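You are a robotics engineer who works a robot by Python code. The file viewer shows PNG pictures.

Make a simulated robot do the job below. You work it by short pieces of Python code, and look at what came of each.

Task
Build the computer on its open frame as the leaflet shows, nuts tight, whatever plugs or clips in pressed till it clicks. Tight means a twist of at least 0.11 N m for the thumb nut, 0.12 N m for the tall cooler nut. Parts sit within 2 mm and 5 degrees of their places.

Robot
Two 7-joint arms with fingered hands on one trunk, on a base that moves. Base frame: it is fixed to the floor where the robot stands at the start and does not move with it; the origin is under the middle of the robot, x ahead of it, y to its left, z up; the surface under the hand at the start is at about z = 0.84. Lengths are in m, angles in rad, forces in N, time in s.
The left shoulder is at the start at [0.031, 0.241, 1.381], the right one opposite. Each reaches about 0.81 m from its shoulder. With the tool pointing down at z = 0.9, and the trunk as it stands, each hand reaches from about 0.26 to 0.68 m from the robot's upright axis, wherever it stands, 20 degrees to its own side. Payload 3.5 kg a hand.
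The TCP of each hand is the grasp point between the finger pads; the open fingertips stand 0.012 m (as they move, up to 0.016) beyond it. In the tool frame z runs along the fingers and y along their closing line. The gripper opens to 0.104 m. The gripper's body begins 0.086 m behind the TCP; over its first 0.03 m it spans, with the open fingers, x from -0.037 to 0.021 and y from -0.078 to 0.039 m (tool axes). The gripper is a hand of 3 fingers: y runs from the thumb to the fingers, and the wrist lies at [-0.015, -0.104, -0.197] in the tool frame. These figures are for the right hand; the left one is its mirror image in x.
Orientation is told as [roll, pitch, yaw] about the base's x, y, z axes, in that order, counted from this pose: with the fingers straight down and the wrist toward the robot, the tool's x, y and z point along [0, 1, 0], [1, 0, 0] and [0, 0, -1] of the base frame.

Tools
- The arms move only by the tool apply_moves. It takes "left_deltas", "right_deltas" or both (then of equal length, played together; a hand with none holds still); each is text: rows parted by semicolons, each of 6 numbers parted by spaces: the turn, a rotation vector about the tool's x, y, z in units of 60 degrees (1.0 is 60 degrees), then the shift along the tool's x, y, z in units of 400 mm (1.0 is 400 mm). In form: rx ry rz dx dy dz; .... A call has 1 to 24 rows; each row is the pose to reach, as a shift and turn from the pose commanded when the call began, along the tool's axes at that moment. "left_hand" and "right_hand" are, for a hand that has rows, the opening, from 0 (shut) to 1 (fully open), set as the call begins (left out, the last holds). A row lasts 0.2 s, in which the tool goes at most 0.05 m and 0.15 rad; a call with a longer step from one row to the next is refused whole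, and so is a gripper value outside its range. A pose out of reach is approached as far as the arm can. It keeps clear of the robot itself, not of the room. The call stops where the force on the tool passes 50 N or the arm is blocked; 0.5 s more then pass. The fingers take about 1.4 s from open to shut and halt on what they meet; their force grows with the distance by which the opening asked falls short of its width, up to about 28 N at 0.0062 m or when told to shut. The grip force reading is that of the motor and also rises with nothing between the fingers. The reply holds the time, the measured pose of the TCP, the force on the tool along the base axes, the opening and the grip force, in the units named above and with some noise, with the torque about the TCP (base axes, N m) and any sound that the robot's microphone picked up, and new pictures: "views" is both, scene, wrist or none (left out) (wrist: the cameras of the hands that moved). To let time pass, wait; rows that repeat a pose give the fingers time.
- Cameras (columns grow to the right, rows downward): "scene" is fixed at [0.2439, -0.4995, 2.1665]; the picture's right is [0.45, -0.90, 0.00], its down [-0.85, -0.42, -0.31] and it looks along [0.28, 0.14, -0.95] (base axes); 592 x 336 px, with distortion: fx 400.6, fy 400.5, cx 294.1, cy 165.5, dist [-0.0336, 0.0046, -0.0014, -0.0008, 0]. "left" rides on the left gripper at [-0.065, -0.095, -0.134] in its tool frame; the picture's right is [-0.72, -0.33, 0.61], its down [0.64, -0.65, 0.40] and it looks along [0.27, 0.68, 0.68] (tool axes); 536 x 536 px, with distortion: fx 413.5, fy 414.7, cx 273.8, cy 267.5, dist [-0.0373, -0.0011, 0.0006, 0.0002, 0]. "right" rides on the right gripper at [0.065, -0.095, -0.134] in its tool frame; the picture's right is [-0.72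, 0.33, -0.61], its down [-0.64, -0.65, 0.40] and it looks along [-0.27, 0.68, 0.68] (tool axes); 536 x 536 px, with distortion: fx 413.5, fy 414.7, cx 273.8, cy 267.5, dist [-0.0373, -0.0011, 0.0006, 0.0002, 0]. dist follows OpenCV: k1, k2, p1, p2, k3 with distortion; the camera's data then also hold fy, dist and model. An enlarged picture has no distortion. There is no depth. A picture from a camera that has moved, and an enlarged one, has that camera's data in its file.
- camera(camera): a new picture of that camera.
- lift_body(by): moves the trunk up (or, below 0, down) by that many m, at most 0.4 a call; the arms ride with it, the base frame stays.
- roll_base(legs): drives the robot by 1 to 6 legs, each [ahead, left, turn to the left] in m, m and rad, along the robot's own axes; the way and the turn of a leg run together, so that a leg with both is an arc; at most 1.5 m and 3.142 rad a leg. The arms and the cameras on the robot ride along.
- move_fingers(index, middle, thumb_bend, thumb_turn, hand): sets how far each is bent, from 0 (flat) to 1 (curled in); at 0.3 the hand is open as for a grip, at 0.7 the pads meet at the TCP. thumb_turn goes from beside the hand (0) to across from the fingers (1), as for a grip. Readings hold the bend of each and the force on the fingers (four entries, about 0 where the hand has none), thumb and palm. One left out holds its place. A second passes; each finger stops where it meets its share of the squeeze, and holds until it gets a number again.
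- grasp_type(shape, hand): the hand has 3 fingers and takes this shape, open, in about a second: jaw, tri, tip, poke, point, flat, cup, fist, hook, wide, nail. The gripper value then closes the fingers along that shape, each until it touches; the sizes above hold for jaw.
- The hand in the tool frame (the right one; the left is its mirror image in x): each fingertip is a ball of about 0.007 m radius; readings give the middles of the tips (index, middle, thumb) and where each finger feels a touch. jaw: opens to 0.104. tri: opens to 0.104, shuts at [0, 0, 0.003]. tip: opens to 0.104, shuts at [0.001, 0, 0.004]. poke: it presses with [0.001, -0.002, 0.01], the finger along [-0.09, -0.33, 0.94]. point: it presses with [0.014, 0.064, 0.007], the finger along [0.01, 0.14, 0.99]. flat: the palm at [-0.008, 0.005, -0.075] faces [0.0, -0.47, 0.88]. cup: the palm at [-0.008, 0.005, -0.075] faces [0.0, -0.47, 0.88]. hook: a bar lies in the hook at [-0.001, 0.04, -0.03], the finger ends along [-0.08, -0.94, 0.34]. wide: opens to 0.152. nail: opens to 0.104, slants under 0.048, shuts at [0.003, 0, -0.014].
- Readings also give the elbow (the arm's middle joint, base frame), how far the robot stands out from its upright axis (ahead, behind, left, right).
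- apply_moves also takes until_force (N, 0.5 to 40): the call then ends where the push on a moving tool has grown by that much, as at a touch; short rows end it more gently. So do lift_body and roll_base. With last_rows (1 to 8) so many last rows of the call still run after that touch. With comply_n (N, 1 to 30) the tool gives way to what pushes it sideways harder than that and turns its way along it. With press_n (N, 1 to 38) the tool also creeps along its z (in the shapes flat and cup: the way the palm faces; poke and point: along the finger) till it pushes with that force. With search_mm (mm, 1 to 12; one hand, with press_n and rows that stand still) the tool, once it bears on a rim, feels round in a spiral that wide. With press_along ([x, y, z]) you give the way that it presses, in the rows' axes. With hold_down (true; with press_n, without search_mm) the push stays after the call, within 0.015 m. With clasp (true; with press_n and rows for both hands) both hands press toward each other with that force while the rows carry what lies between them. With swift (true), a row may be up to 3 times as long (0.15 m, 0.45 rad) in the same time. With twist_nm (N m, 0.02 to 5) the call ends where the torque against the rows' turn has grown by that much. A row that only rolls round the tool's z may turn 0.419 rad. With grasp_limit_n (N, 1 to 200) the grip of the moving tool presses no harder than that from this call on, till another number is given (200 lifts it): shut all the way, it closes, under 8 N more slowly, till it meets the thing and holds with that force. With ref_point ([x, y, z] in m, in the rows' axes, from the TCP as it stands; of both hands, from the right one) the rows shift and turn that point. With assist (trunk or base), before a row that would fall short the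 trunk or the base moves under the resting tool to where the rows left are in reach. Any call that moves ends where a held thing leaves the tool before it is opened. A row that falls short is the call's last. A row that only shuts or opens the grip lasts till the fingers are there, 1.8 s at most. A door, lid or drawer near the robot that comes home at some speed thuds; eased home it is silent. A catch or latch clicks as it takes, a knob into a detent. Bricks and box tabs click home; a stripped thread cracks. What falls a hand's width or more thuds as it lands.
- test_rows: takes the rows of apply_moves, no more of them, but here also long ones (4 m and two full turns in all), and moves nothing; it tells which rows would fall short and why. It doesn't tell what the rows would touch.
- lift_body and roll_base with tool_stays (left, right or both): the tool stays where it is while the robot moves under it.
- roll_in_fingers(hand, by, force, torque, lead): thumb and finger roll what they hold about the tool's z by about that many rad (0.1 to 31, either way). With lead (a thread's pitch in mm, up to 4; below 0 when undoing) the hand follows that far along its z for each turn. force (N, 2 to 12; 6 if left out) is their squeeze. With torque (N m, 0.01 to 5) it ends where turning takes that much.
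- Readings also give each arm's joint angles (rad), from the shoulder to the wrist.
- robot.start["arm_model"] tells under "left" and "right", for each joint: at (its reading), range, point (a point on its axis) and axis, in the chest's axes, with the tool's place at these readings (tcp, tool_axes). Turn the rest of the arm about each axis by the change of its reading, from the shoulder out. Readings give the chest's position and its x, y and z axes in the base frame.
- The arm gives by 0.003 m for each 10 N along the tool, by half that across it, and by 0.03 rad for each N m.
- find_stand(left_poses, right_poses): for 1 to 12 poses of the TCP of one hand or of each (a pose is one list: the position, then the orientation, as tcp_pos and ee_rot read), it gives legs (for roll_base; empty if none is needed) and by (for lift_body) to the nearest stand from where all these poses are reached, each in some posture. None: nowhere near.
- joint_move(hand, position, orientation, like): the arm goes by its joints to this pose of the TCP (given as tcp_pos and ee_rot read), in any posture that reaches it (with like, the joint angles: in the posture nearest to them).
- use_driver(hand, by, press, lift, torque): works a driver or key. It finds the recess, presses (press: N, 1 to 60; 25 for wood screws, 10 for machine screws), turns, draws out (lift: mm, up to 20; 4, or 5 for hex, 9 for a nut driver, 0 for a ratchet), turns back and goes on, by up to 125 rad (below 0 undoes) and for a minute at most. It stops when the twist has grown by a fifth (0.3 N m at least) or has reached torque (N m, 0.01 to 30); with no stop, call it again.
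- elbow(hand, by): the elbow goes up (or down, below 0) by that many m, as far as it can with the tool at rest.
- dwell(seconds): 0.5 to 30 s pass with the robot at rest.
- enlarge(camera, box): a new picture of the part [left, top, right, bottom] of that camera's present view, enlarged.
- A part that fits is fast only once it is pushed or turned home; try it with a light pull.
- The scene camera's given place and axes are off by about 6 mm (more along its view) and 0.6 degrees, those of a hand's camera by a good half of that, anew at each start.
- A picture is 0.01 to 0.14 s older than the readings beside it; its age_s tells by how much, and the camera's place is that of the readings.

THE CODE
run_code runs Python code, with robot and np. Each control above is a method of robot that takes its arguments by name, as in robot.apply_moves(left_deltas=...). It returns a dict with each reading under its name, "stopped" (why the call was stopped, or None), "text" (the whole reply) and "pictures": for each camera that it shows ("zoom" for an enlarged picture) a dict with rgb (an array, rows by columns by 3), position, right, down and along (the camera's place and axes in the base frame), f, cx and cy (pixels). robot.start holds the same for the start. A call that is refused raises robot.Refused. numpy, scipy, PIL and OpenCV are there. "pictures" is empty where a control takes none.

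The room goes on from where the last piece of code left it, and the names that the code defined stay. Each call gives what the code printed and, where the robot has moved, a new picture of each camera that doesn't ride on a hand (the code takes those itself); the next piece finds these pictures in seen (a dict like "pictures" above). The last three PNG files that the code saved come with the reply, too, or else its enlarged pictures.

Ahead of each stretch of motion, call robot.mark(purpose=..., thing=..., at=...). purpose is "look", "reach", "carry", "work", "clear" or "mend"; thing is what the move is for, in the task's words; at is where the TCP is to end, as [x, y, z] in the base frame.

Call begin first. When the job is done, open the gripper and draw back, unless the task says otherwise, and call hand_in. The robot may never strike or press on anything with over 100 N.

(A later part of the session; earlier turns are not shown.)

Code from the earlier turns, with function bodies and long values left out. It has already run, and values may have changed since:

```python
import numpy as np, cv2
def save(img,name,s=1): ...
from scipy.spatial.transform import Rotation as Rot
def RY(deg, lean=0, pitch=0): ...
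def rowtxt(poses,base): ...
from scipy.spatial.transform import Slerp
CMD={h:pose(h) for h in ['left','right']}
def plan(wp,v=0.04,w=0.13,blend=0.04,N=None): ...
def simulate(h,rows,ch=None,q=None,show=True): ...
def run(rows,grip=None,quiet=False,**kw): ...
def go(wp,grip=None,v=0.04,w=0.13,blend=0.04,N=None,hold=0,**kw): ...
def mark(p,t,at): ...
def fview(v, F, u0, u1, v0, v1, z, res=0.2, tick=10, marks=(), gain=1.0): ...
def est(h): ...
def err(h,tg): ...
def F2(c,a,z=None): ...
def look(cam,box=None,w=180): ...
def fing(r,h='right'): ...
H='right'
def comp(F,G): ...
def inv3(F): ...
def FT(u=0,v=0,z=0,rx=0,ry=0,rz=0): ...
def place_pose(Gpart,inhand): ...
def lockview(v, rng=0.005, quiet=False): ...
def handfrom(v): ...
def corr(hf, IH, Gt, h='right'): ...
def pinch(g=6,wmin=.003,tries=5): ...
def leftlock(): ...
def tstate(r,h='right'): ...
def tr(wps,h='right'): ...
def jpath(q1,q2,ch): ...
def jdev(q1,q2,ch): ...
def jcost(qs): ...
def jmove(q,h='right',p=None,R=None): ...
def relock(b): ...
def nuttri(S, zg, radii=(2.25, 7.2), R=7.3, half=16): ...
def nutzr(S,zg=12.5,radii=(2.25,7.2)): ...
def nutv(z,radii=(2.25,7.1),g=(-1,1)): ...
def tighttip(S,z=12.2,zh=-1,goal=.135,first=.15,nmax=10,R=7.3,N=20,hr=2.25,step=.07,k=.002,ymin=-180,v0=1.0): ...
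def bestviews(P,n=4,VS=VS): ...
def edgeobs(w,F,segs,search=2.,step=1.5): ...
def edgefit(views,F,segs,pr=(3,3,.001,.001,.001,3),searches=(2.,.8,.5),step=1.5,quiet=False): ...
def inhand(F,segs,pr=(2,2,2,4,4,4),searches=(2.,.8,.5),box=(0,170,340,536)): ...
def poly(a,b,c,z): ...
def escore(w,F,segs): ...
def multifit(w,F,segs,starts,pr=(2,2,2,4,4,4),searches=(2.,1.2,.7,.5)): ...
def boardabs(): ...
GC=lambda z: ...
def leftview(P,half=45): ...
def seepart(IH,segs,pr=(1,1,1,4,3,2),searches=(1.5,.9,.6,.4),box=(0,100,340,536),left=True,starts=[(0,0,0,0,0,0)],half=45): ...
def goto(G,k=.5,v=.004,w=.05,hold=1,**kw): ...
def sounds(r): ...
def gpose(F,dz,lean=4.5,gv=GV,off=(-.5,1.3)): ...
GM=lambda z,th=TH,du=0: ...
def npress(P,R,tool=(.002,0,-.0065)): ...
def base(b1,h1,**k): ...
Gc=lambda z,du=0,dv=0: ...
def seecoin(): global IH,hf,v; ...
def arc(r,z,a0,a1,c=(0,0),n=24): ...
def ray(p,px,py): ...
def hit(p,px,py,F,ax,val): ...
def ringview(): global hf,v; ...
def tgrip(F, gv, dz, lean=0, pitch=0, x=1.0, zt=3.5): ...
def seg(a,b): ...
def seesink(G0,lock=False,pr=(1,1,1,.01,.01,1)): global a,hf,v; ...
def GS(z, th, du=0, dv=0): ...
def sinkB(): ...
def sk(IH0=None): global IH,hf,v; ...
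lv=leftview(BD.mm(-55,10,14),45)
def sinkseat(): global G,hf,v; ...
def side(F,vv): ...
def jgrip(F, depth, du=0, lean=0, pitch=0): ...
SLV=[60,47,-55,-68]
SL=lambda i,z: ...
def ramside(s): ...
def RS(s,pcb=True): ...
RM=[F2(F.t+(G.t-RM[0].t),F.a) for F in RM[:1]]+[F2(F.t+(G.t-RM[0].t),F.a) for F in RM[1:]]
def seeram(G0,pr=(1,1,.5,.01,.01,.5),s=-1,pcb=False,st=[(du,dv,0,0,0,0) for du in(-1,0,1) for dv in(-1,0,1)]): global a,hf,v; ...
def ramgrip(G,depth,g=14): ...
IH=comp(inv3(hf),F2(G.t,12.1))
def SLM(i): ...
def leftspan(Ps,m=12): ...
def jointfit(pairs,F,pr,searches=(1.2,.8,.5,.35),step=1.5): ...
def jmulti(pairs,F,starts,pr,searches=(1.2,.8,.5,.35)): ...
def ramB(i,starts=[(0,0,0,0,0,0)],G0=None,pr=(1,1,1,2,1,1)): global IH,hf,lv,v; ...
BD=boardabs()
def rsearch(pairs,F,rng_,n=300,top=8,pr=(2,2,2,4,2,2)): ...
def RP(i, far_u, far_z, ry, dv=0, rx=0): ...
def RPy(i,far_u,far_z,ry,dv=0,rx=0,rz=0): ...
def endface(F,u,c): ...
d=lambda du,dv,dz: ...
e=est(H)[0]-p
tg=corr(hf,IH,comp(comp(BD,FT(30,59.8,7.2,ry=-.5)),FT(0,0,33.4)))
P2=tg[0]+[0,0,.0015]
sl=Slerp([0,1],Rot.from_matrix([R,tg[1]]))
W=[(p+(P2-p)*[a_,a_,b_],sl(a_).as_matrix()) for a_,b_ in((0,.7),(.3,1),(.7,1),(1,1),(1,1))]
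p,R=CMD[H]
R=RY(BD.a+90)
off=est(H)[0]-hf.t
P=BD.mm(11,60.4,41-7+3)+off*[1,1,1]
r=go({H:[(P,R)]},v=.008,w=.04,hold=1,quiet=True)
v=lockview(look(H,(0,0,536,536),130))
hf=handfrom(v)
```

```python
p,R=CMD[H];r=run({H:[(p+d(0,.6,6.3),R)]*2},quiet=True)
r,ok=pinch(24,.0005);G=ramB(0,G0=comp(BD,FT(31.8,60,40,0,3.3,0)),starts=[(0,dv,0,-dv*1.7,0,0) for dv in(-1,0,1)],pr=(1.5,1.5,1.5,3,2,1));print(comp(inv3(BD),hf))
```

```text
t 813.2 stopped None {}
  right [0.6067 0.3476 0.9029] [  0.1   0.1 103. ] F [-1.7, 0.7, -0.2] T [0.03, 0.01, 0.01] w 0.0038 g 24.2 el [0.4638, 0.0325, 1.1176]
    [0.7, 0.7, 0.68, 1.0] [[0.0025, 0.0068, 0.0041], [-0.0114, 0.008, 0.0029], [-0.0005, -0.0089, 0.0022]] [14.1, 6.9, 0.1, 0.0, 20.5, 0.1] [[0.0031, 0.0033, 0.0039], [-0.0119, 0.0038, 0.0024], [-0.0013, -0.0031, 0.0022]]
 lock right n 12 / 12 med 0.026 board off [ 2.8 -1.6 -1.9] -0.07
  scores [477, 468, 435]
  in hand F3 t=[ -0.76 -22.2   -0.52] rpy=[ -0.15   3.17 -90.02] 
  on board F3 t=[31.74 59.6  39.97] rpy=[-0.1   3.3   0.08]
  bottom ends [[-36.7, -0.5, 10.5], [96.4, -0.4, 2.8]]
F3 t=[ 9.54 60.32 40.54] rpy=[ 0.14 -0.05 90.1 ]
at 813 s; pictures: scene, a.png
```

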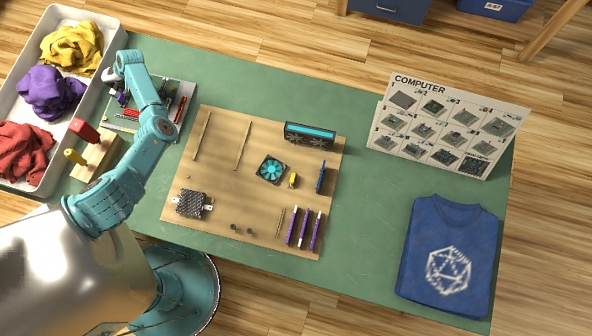

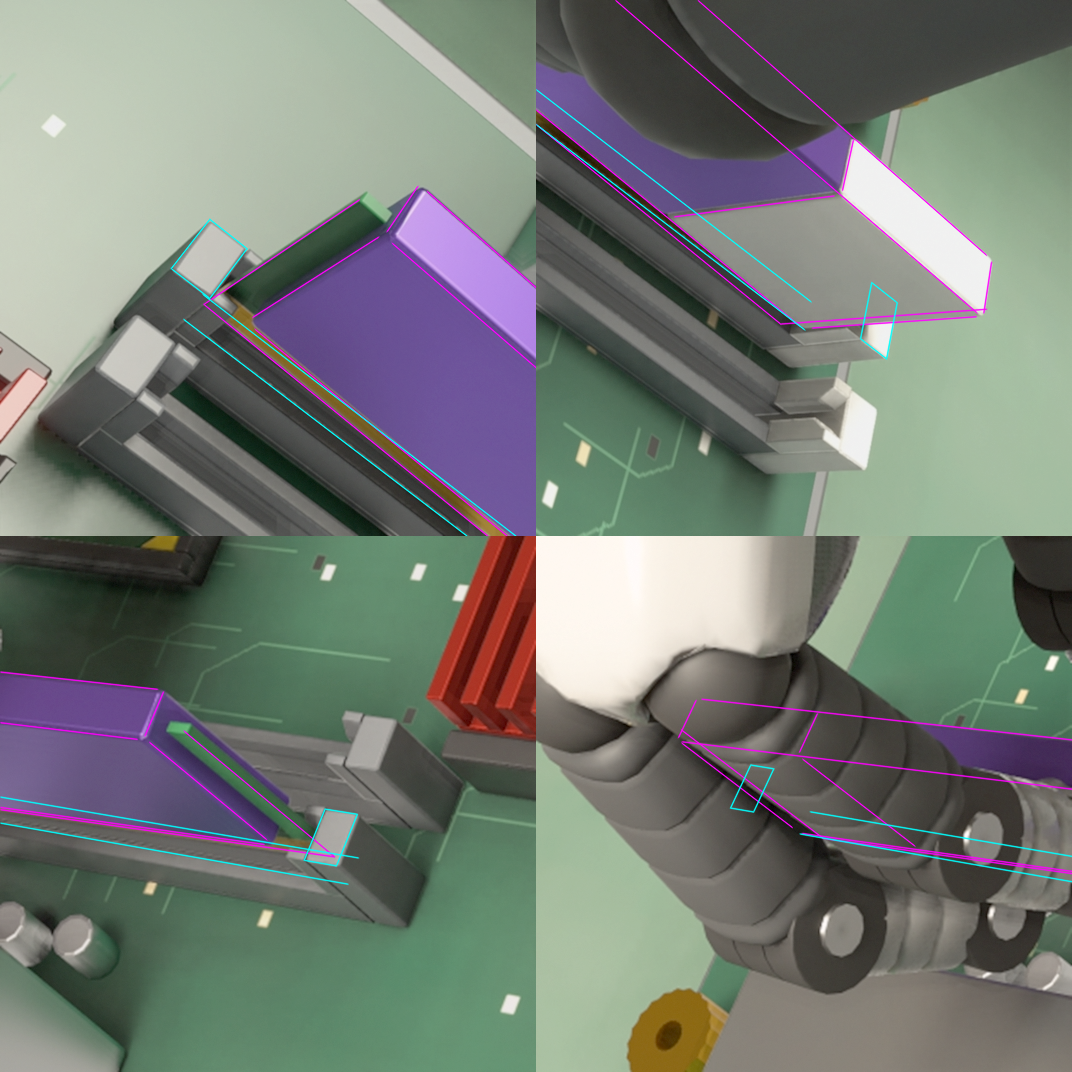

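```python
mark('work','RAM stick',BD.mm(9,60,34))
p,R=CMD[H];Ry=lambda a:Rot.from_rotvec(BD.R[:,1]*np.radians(a)).as_matrix()
W=[(p+d(-1.3*min(1,k/3.5),0,-1.8*k),Ry(-2.5*min(1,k/3.5))@R) for k in range(1,8)]
r=run({H:W+[W[-1]]},until_force=16,quiet=True);tstate(r);print(sounds(r))
STR=[(.55*ry,0,dz,0,ry,0) for ry,dz in((0,0),(0,1.5),(-1,1.5),(1,2),(2,4),(3.3,5.9))]
G=ramB(0,G0=SL(0,34.1),starts=STR,pr=(1.5,1.5,1.5,3,2,1));print(comp(inv3(BD),hf))
```

```text
t 815.0 None yaw 103.1 T [-0.04, -0.02, 0.0] F [-4.8, -2.8, 10.2] w 0.0033 [14.9, 7.7, 0.0, 0.0, 23.7, 0.0] [[3.1, 2.8, 2.7], [-12.3, 3.4, 3.1], [-1.0, -3.2, 3.1]] {'heard': 'snap'}
['heard: snap']
 lock right n 11 / 11 med 0.024 board off [ 1.9 -1.  -0.6] -0.03
  scores [478, 432, 395, 390, 287, 229]
  in hand F3 t=[ -0.44 -22.11   0.22] rpy=[ -2.21   1.42 -90.53] 
  on board F3 t=[29.77 61.09 34.66] rpy=[-1.81 -0.86 -0.25]
  bottom ends [[-36.4, 0.3, 0.3], [96.9, -0.2, 2.3]]
F3 t=[ 7.68 61.42 33.57] rpy=[-2.29 -0.39 90.29]
at 815 s; pictures: scene, a.png
```

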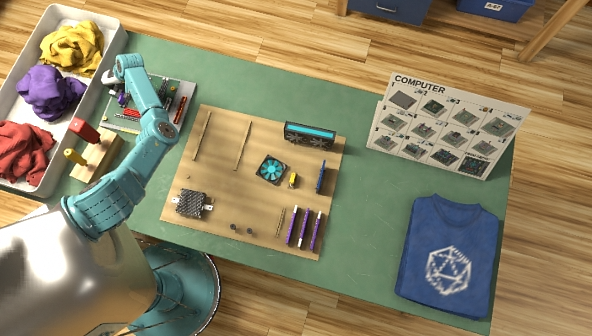

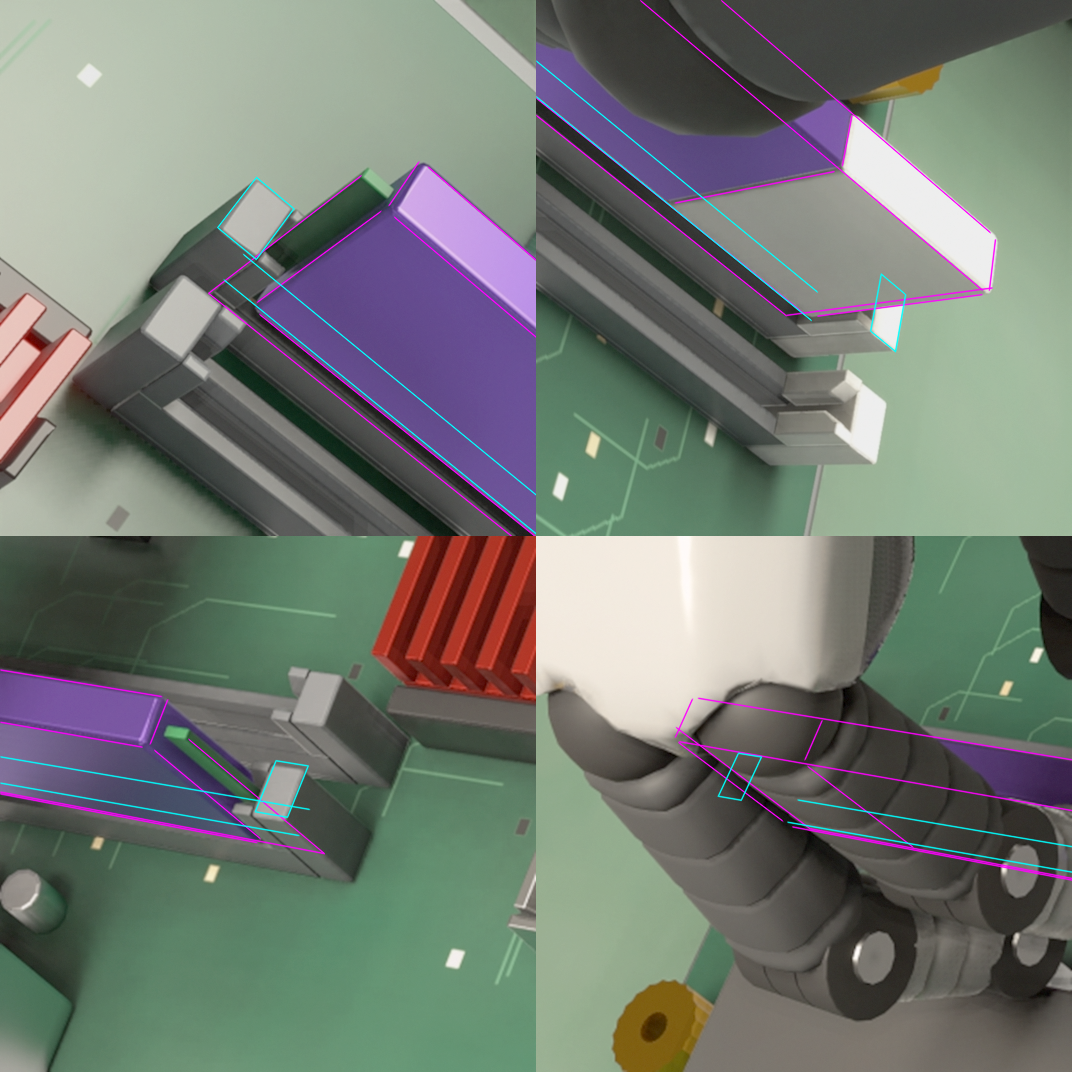

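```python
p,R=CMD[H]
r=run({H:[(p+d(-1.,-.6,z),R) for z in(3,5.2,5.2,5.2)]},quiet=True);tstate(r);print(sounds(r))
G=ramB(0,G0=SL(0,34.1),starts=STR[:4],pr=(1.5,1.5,1.5,3,2,1));print(comp(inv3(BD),hf))
```

```text
t 816.3 None yaw 102.9 T [-0.01, -0.04, -0.09] F [2.5, 1.7, 2.0] w 0.0028 [16.1, 7.4, 0.0, 0.0, 22.3, 0.0] [[6.4, 3.5, 3.4], [-11.9, 3.8, 3.6], [-1.4, -3.9, 2.1]] {}
[]
 lock right n 11 / 11 med 0.026 board off [ 1.8 -0.3 -1.2] 0.05
  scores [490, 487, 487, 487]
  in hand F3 t=[ -0.63 -22.23  -0.05] rpy=[ -0.9    1.64 -90.35] 
  on board F3 t=[29.65 60.27 35.  ] rpy=[-0.64 -0.65 -0.14]
  bottom ends [[-36.6, 0.1, 0.8], [96.7, -0.3, 2.4]]
F3 t=[ 7.43 60.81 34.17] rpy=[-2.29 -0.25 90.21]
at 816 s; pictures: scene, a.png
```

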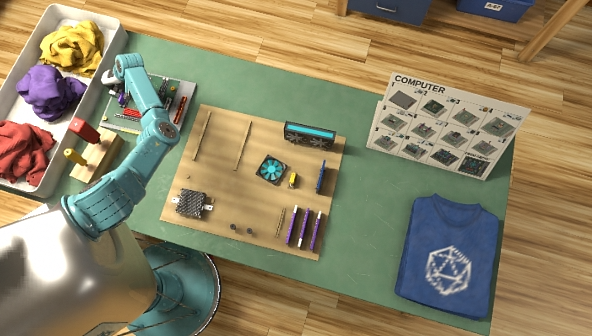

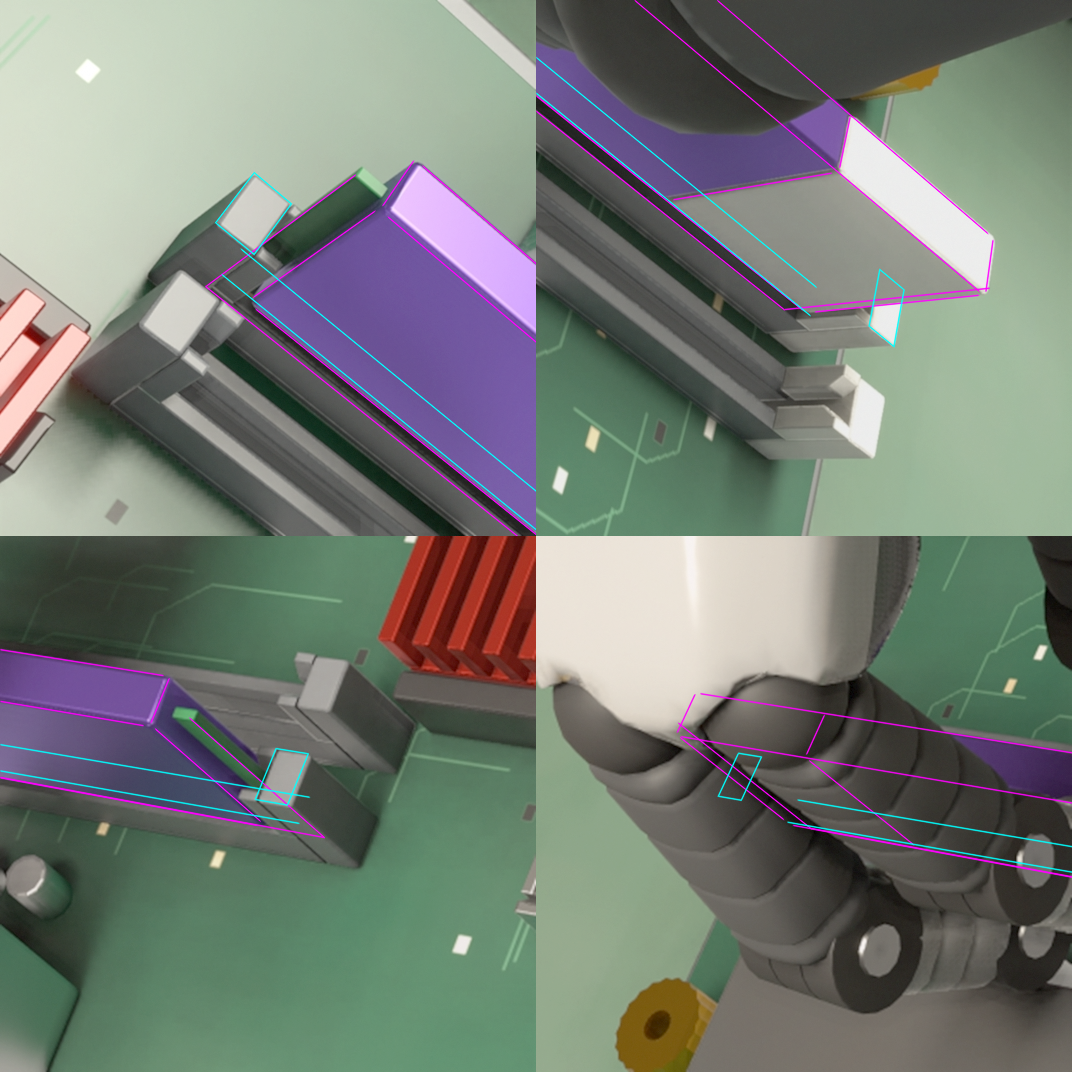

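```python
def slidegrip(i,u,ztop,depth=3.2,g=24,up=2.):
    global v,hf
    p,R0=CMD[H];off=est(H)[0]-hf.t;lag=est(H)[0]-p
    r=run({H:[(p,R0)]},grip={H:.125},grasp_limit_n=200,quiet=True)
    R=RY(BD.a+90);P=BD.mm(u-.7,SLV[i]+.6,ztop-depth+3)+off-lag*.5
    r=go({H:[((p+P)/2+[0,0,up/1e3],R),(P,R)]},v=.014,w=.05,blend=.02,hold=1,quiet=True);tstate(r)
    v=lockview(look(H,(0,0,536,536),130));hf=handfrom(v);print(comp(inv3(BD),hf))
slidegrip(0,58,35.5)
```

```text
t 819.1 None yaw 102.9 T [-0.01, 0.02, -0.01] F [0.3, -0.4, 0.0] w 0.0131 [0.0, 0.1, 0.0, 0.0, 0.0, 0.0] [] {}
 lock right n 10 / 10 med 0.034 board off [ 3.  -0.2  0.1] -0.12
F3 t=[57.55 60.68 35.64] rpy=[-0.08  0.14 90.22]
at 819 s; pictures: scene, 4979_zoom.png, 4980_zoom.png, 4981_zoom.png
```

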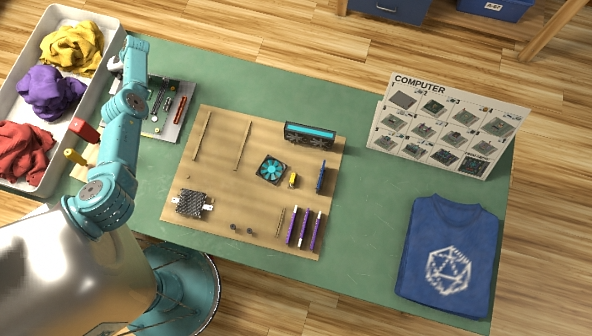

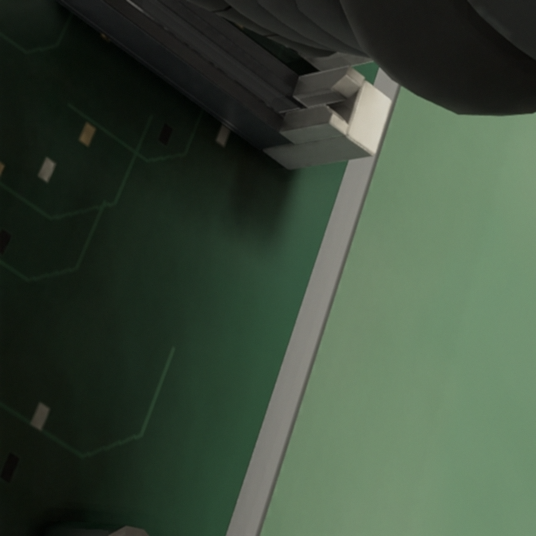

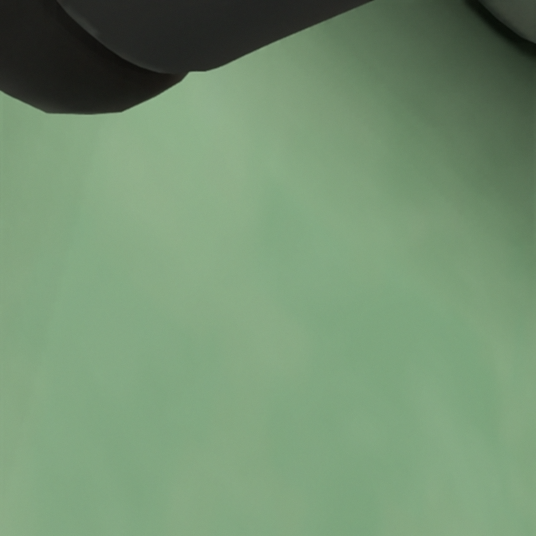

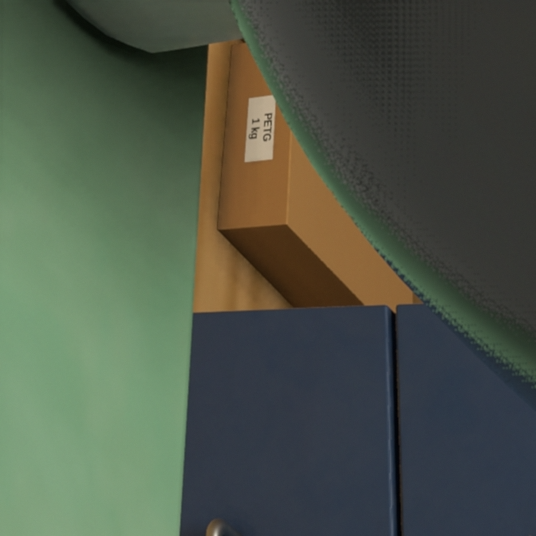

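```python
def pushdown(depth=9,f=15,du=0,dv=0):
    p,R=CMD[H];n=int(round(depth/1.8));W=[(p+d(du*k/n,dv*k/n,-depth*k/n),R) for k in range(1,n+1)]
    r=run({H:W+[W[-1]]},until_force=f,quiet=True);tstate(r);return r
r,ok=pinch(24,.0005);r=pushdown(9,15,-.5,-.4)
G=ramB(0,G0=SL(0,34.1),starts=STR[:3],pr=(1.5,1.5,1.5,3,2,1));print(comp(inv3(BD),hf))
```

```text
t 820.5 stopped None {}
  right [0.6516 0.3586 0.8979] [ -0.2   0.  103. ] F [-1.6, 2.0, 0.1] T [0.05, 0.03, 0.03] w 0.0009 g 24.2 el [0.4759, 0.1092, 1.1929]
    [0.7, 0.7, 0.68, 1.0] [[0.0043, 0.0066, 0.0043], [-0.01, 0.0065, 0.0039], [-0.0001, -0.0086, 0.0022]] [14.9, 8.4, 0.1, 0.0, 21.7, 0.1] [[0.0041, 0.0027, 0.0041], [-0.01, 0.0021, 0.0046], [0.0006, -0.0035, 0.0027]]
  t 822.0 None yaw 103.0 T [0.05, 0.0, 0.0] F [3.8, 2.0, 8.7] w 0.0008 [16.1, 9.1, 0.0, 0.0, 23.4, 0.0] [[5.6, 2.0, 3.7], [-10.9, 1.8, 3.9], [-0.2, -5.2, 2.0]] {}
 lock right n 10 / 10 med 0.031 board off [ 1.6  0.2 -1.1] -0.12
  scores [542, 464, 402]
  in hand F3 t=[-0.93 27.39  0.42] rpy=[ -0.61   0.41 -90.39] 
  on board F3 t=[30.04 60.2  33.96] rpy=[-0.38  0.05 -0.17]
  bottom ends [[-36.7, 0.2, 0.6], [96.7, -0.2, 0.5]]
F3 t=[57.43 61.23 33.72] rpy=[-0.37 -0.23 90.22]
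at 822 s; pictures: scene, a.png
```

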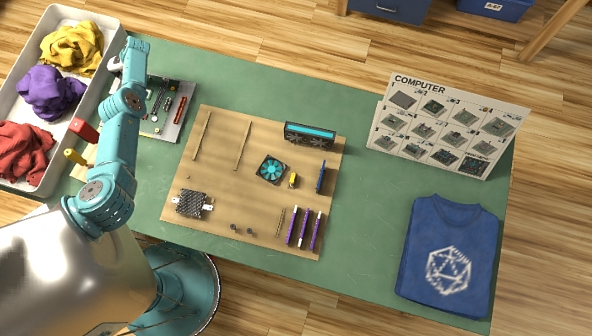

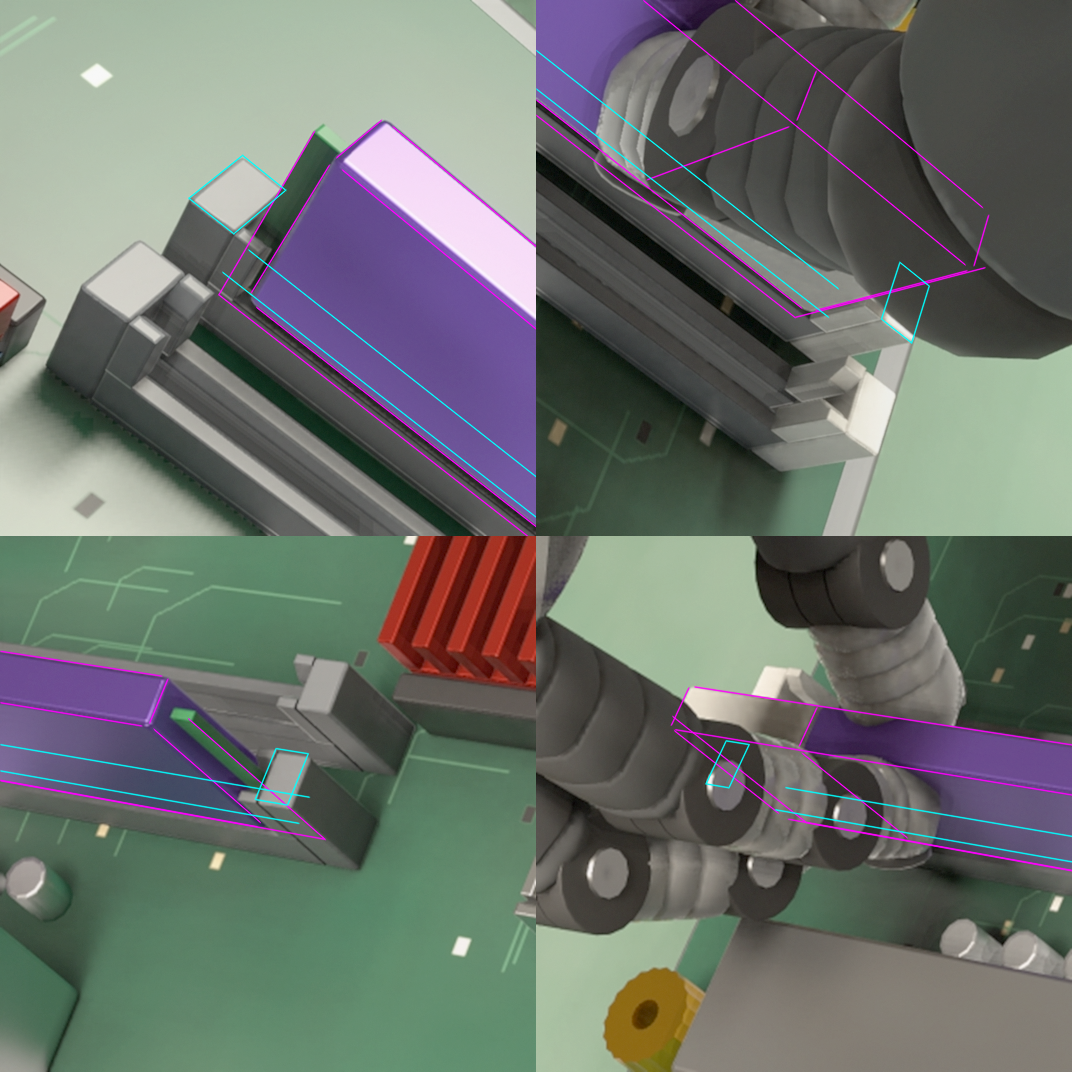

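```python
def release(g=.14,up=.003):
    p,R=CMD[H];lag=est(H)[0]-p
    r=run({H:[(p+lag*[0,0,1],R)]},grip={H:g},grasp_limit_n=200,quiet=True);tstate(r);return r
mark('clear','RAM stick',CMD[H][0]+[0,0,.04]);r=release()
p0,R0=CMD[H];P,R=jgrip(RM[1],-13);mark('reach','RAM stick',jgrip(RM[1],1)[0])
wps=[(p0+[0,0,.045],R0),(np.array([.55,-.10,.945]),R),(P+[0.005,.02,.045],R),(P,R)]
rows=plan({H:wps},.045,.14,.04);q=simulate(H,rows[H]);tr(rows[H][:24])
```

```text
t 822.9 None yaw 102.9 T [0.05, -0.03, 0.03] F [-0.4, 0.5, -0.3] w 0.0104 [0.1, 0.0, 0.0, 0.1, 0.0, 0.0] [] {}
right rows 21 err 0.0001 margin 0.04 clear 0.075 ram row 20 elbow [ 0.285  -0.3212  1.1864] q [-1.05  0.5   1.26  0.86  1.73 -1.74 -2.42]
every row is in reach
at 823 s; pictures: scene
```

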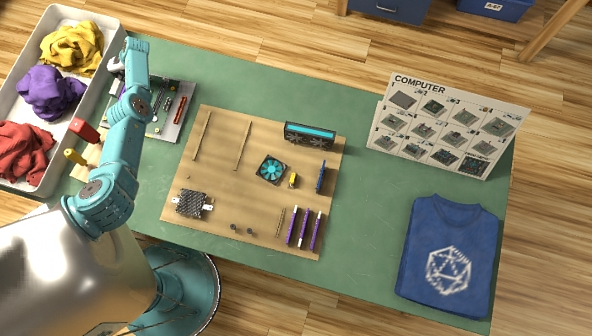

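```python
def jgrip(F,depth,du=0,lean=0,pitch=-4):
    R=RY((F.a+90+180)%360-180,lean,pitch);return (F.mm(du,0,-depth)-R@np.array([-1.0,-.7,3.0])/1e3,R)
P,R=jgrip(RM[1],-13)
wps=[(p0+[0,0,.045],R0),(np.array([.55,-.10,.945]),R),(P+[0.005,.02,.045],R),(P,R)]
r=run({H:[(p0+[0,0,.012],R0)]},quiet=True) if False else None
r=go({H:wps},v=.045,w=.14,blend=.04,hold=1,grip={H:.15});print(sounds(r));err(H,CMD[H]);fing(r)
BD=boardabs();leftlock()
def ramleft(i):
    F=SL(i,34);w=leftspan([F.mm(u,0,z) for u in(-70,72) for z in(0,-35)]);G=jmulti([(w,RS(1,0))],F,[(0,0,0,0,0,0),(0,0,1,0,-.7,0),(0,0,1,0,.7,0)],(.1,.2,2,.3,2,.1));B=comp(inv3(BD),G);print(i,B,[round(float(B.mm(u,0,-33.4)[2]*1e3),1) for u in(-66.67,66.67)])
    return fview(w,side(F,3.5),-36,6,-75,75,0,res=.1,gain=1.3,marks=[(-13.05,0,13.05,63.6)])
save(ramleft(0),'b.png')
G=seeram(RM[1],st=[(du,dv,0,0,0,0) for du in(-1.5,0,1.5) for dv in(-1.5,0,1.5)])
```

```text
t 827.6 stopped None {}
  right [ 0.4497 -0.3965  0.897 ] [ -0.2  -4.1 102. ] F [0.0, -0.4, 0.0] T [0.03, 0.04, 0.02] w 0.0153 g 0.0 el [0.3071, -0.3129, 1.1776]
[]
  err right [ 1.6 -1.1  2.4  1.9 -1.8 -1.1]
    [0.64, 0.64, 0.65, 1.0] [[0.0065, 0.0156, 0.0035], [-0.0112, 0.0153, 0.0036], [0.0003, -0.0147, 0.0029]] [0.0, 0.0, 0.0, 0.0, 0.0, 0.0] None
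  left says F3 t=[ 1.84 -0.84 -0.02] rpy=[-0.02  0.02  0.02] 17
 lock left n 17 / 17 med 0.041 board off [-0.1  0.1  0.1] -0.03
  scores [283, 268, 266]
0 F3 t=[29.97 59.69 34.24] rpy=[-0.   -0.04 -0.19] [0.8, 0.9]
  scores [234, 195, 188, 135, 129, 122, 113, 96, 94]
F3 t=[ 449.84 -394.9   879.24] rpy=[ 0.   -0.   12.12] 
 hand in stick frame F3 t=[-0.93 -0.6  18.09] rpy=[-0.12 -4.09 89.93]
at 828 s; pictures: scene, b.png, a.png
```

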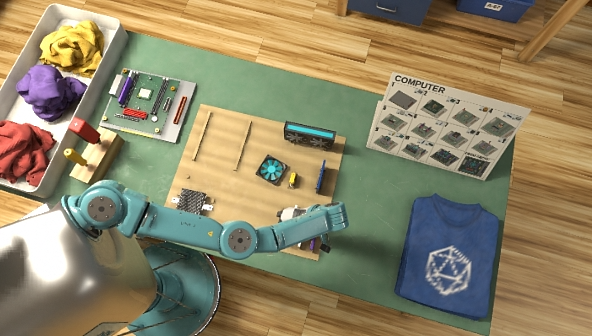

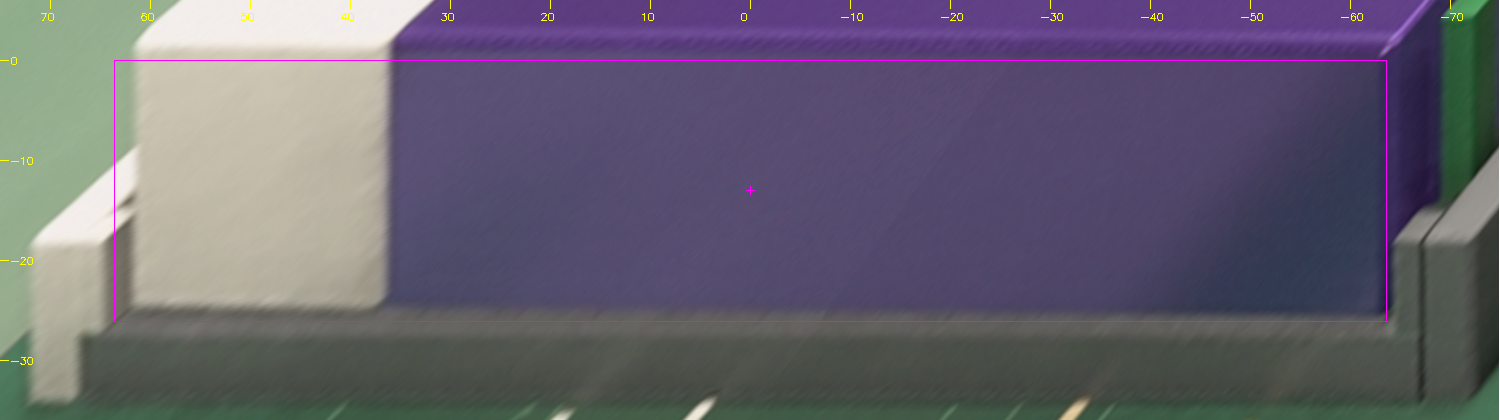

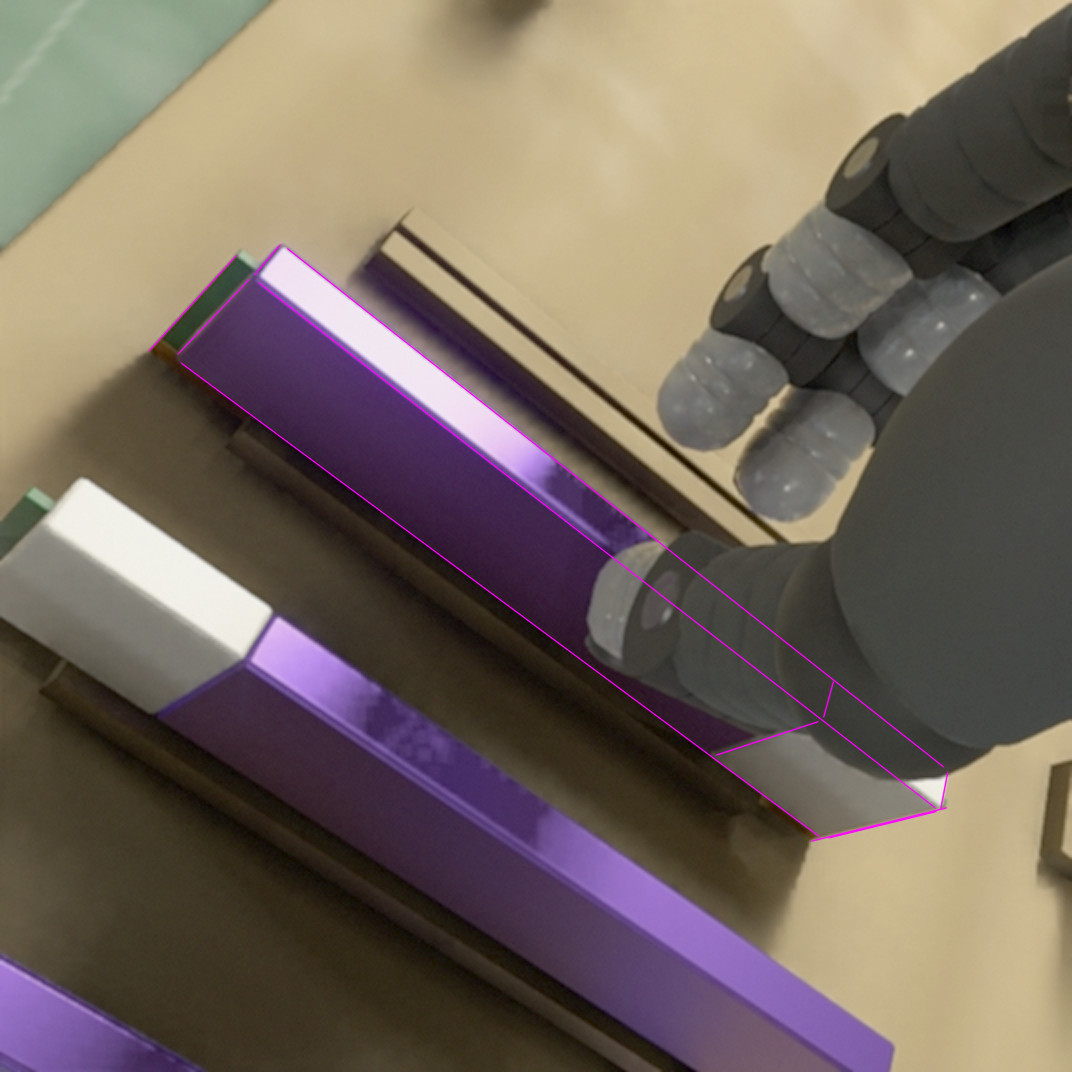

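```python
r=ramgrip(G,2.6,14);G=seeram(G,pr=(1,1,.5,2,1,1),st=[(0,0,0,0,0,0),(0,.7,0,0,0,0),(0,-.7,0,0,0,0)])
```

```text
t 828.8 None yaw 102.0 T [0.0, -0.03, 0.02] F [-0.2, 0.0, 0.2] w 0.0153 [0.0, 0.0, 0.1, 0.0, 0.0, 0.0] [] {}
F3 t=[-1.46  0.51  0.11] rpy=[-0.01 -3.96 89.88]
t 830.4 stopped None {}
  right [ 0.4483 -0.3942  0.8788] [ -0.1  -3.9 102. ] F [0.2, 0.6, 0.5] T [-0.02, -0.02, 0.0] w 0.0026 g 14.2 el [0.3188, -0.3076, 1.1733]
    [0.7, 0.7, 0.69, 1.0] [[0.0064, 0.0076, 0.0046], [-0.01, 0.0078, 0.0041], [-0.0002, -0.0091, 0.0028]] [7.8, 5.0, 0.0, 0.0, 13.1, 0.0] [[0.0057, 0.0023, 0.003], [-0.0119, 0.0032, 0.003], [0.0002, -0.0037, 0.0023]]
True
  scores [240, 239, 184]
F3 t=[ 449.43 -395.5   879.67] rpy=[-1.49  0.03 11.94] 
 hand in stick frame F3 t=[-0.92  0.88 -0.32] rpy=[-0.07 -5.41 90.1 ]
at 830 s; pictures: scene, a.png
```

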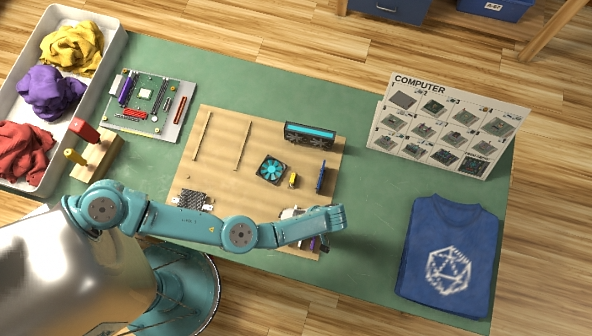

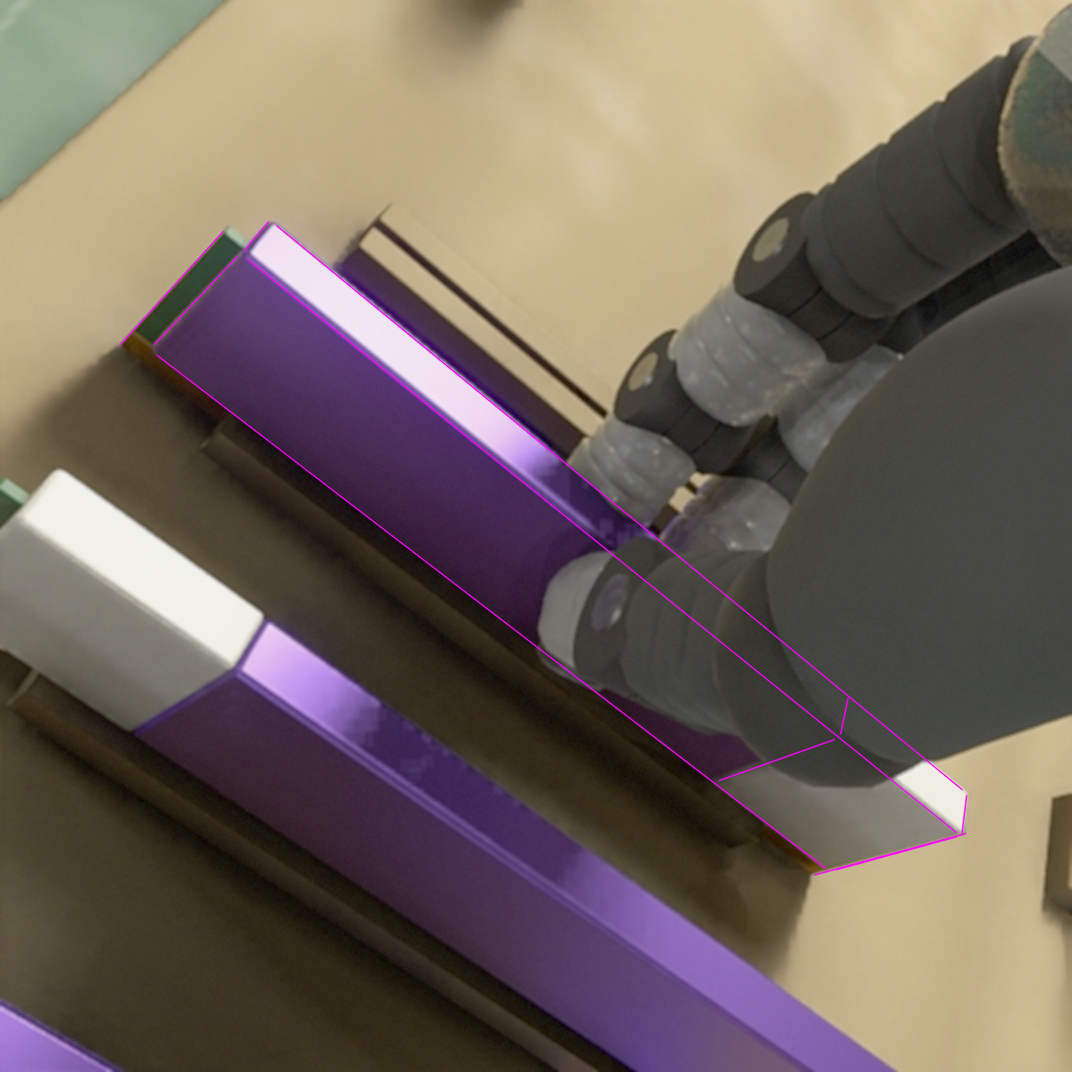

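```python
def ramcarry(i,G,z=61,dv=-1.5,mids=None):
    global IH
    IH=comp(inv3(hf),F2(G.t,G.a));p0,R0=CMD[H]
    P,R=place_pose(comp(SL(i,z),FT(0,dv,0)),IH);mark('carry','RAM stick',place_pose(SL(i,36),IH)[0])
    wps=[(p0+[0,0,.055],R0)]+(mids or [(np.array([.54,-.15,.95]),R0)])+[(P+[-.003,-.05,.03],R),(P,R)]
    rows=plan({H:wps},.04,.13,.04);q=simulate(H,rows[H]);t=robot.test_rows(right_deltas=rowtxt(rows[H][:24],CMD[H]))['text'].split('\n')[0]
    if 'every row' not in t: print(t);raise RuntimeError('reach')
    r=go({H:wps},v=.04,w=.13,blend=.04,hold=1);fing(r);print(sounds(r));err(H,CMD[H]);return r
def ramfind(i):
    global v,hf,lv,G
    v=lockview(look(H,(0,0,536,536),130));hf=handfrom(v);G=comp(hf,IH);lv=leftspan([G.mm(u,0,z) for u in(-70,72) for z in(0,-50)])
    G=rsearch([(v,RS(-1)),(lv,RS(1))],G,(1.5,1.5,1,4,2.5,4),n=40,top=5);G=ramB(i,G0=G)
r=ramcarry(1,G);BD=boardabs();leftlock();ramfind(1)
```

```text
right rows 22 err 0.0001 margin 0.10 clear 0.077 ram row 0 elbow [0.4783 0.0223 1.1273] q [ 0.72  0.63 -0.23  0.96  1.23 -1.19 -1.02]
t 835.4 stopped None {}
  right [0.6263 0.339  0.9265] [  0.1  -4.1 102.7] F [0.5, 0.1, -0.5] T [0.01, -0.03, 0.01] w 0.0026 g 14.4 el [0.477, 0.0238, 1.1314]
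    [0.7, 0.7, 0.69, 1.0] [[0.0061, 0.0074, 0.0036], [-0.0111, 0.007, 0.004], [0.0002, -0.0097, 0.0038]] [7.8, 5.2, 0.1, 0.0, 12.9, 0.0] [[0.0072, 0.0016, 0.0031], [-0.0114, 0.0022, 0.0024], [-0.0003, -0.0056, 0.0031]]
[]
  err right [-1.4  1.2  2.6  1.3  1.4 -2.8]
  left says F3 t=[-0.01  0.1   0.13] rpy=[-0.01  0.   -0.03] 9
 lock left n 9 / 9 med 0.034 board off [-0.3  0.2  0.5] -0.0
 lock right n 13 / 13 med 0.018 board off [ 1.   1.1 -0.9] -0.01
  search [506, 506, 502, 501, 475] 44s
 lock right n 13 / 13 med 0.019 board off [ 1.   1.1 -0.9] -0.01
  scores [507]
  in hand F3 t=[-1.27 -1.2  -0.34] rpy=[ -2.13   0.63 -90.03] 
  on board F3 t=[28.64 45.68 63.77] rpy=[ 1.82  0.61 -0.07]
  bottom ends [[-38.4, -0.2, 31.1], [95.0, -0.3, 29.7]]
at 835 s; pictures: scene, a.png
```

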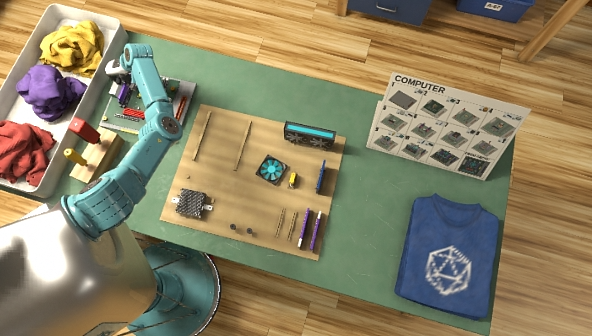

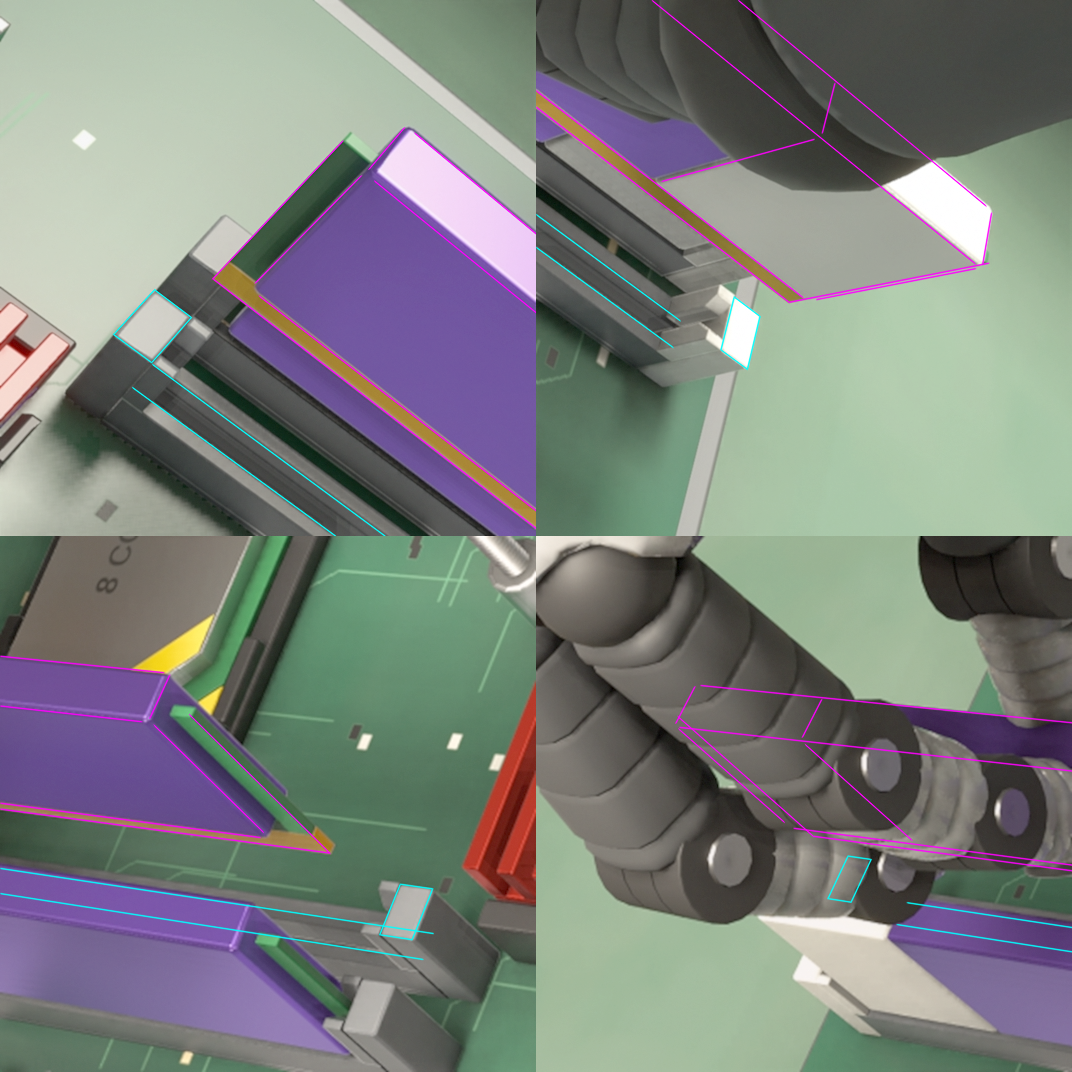

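```python
r=goto(SL(1,51.3),k=.3,v=.005,w=.025,hold=1);err(H,CMD[H]);G=ramB(1)
```

```text
lag [-1.4  1.2  2.6]
  t 836.5 None yaw 102.9 T [-0.03, 0.01, -0.01] F [0.2, -0.5, -1.0] w 0.0026 [7.7, 5.3, 0.0, 0.0, 13.0, 0.0] [[7.2, 2.1, 2.9], [-11.4, 2.2, 2.6], [0.0, -5.5, 2.6]] {}
  err right [-0.8 -0.2  0.2 -1.5  5.2  0.3]
 lock right n 14 / 14 med 0.035 board off [ 1.4  0.1 -0.4] -0.0
  scores [475]
  in hand F3 t=[-1.28 -0.99 -0.33] rpy=[ -2.27   0.5  -90.14] 
  on board F3 t=[29.06 47.46 50.25] rpy=[-0.18  0.13  0.16]
  bottom ends [[-37.7, 0.2, 17.0], [95.7, 0.5, 16.7]]
at 837 s; pictures: scene, a.png
```

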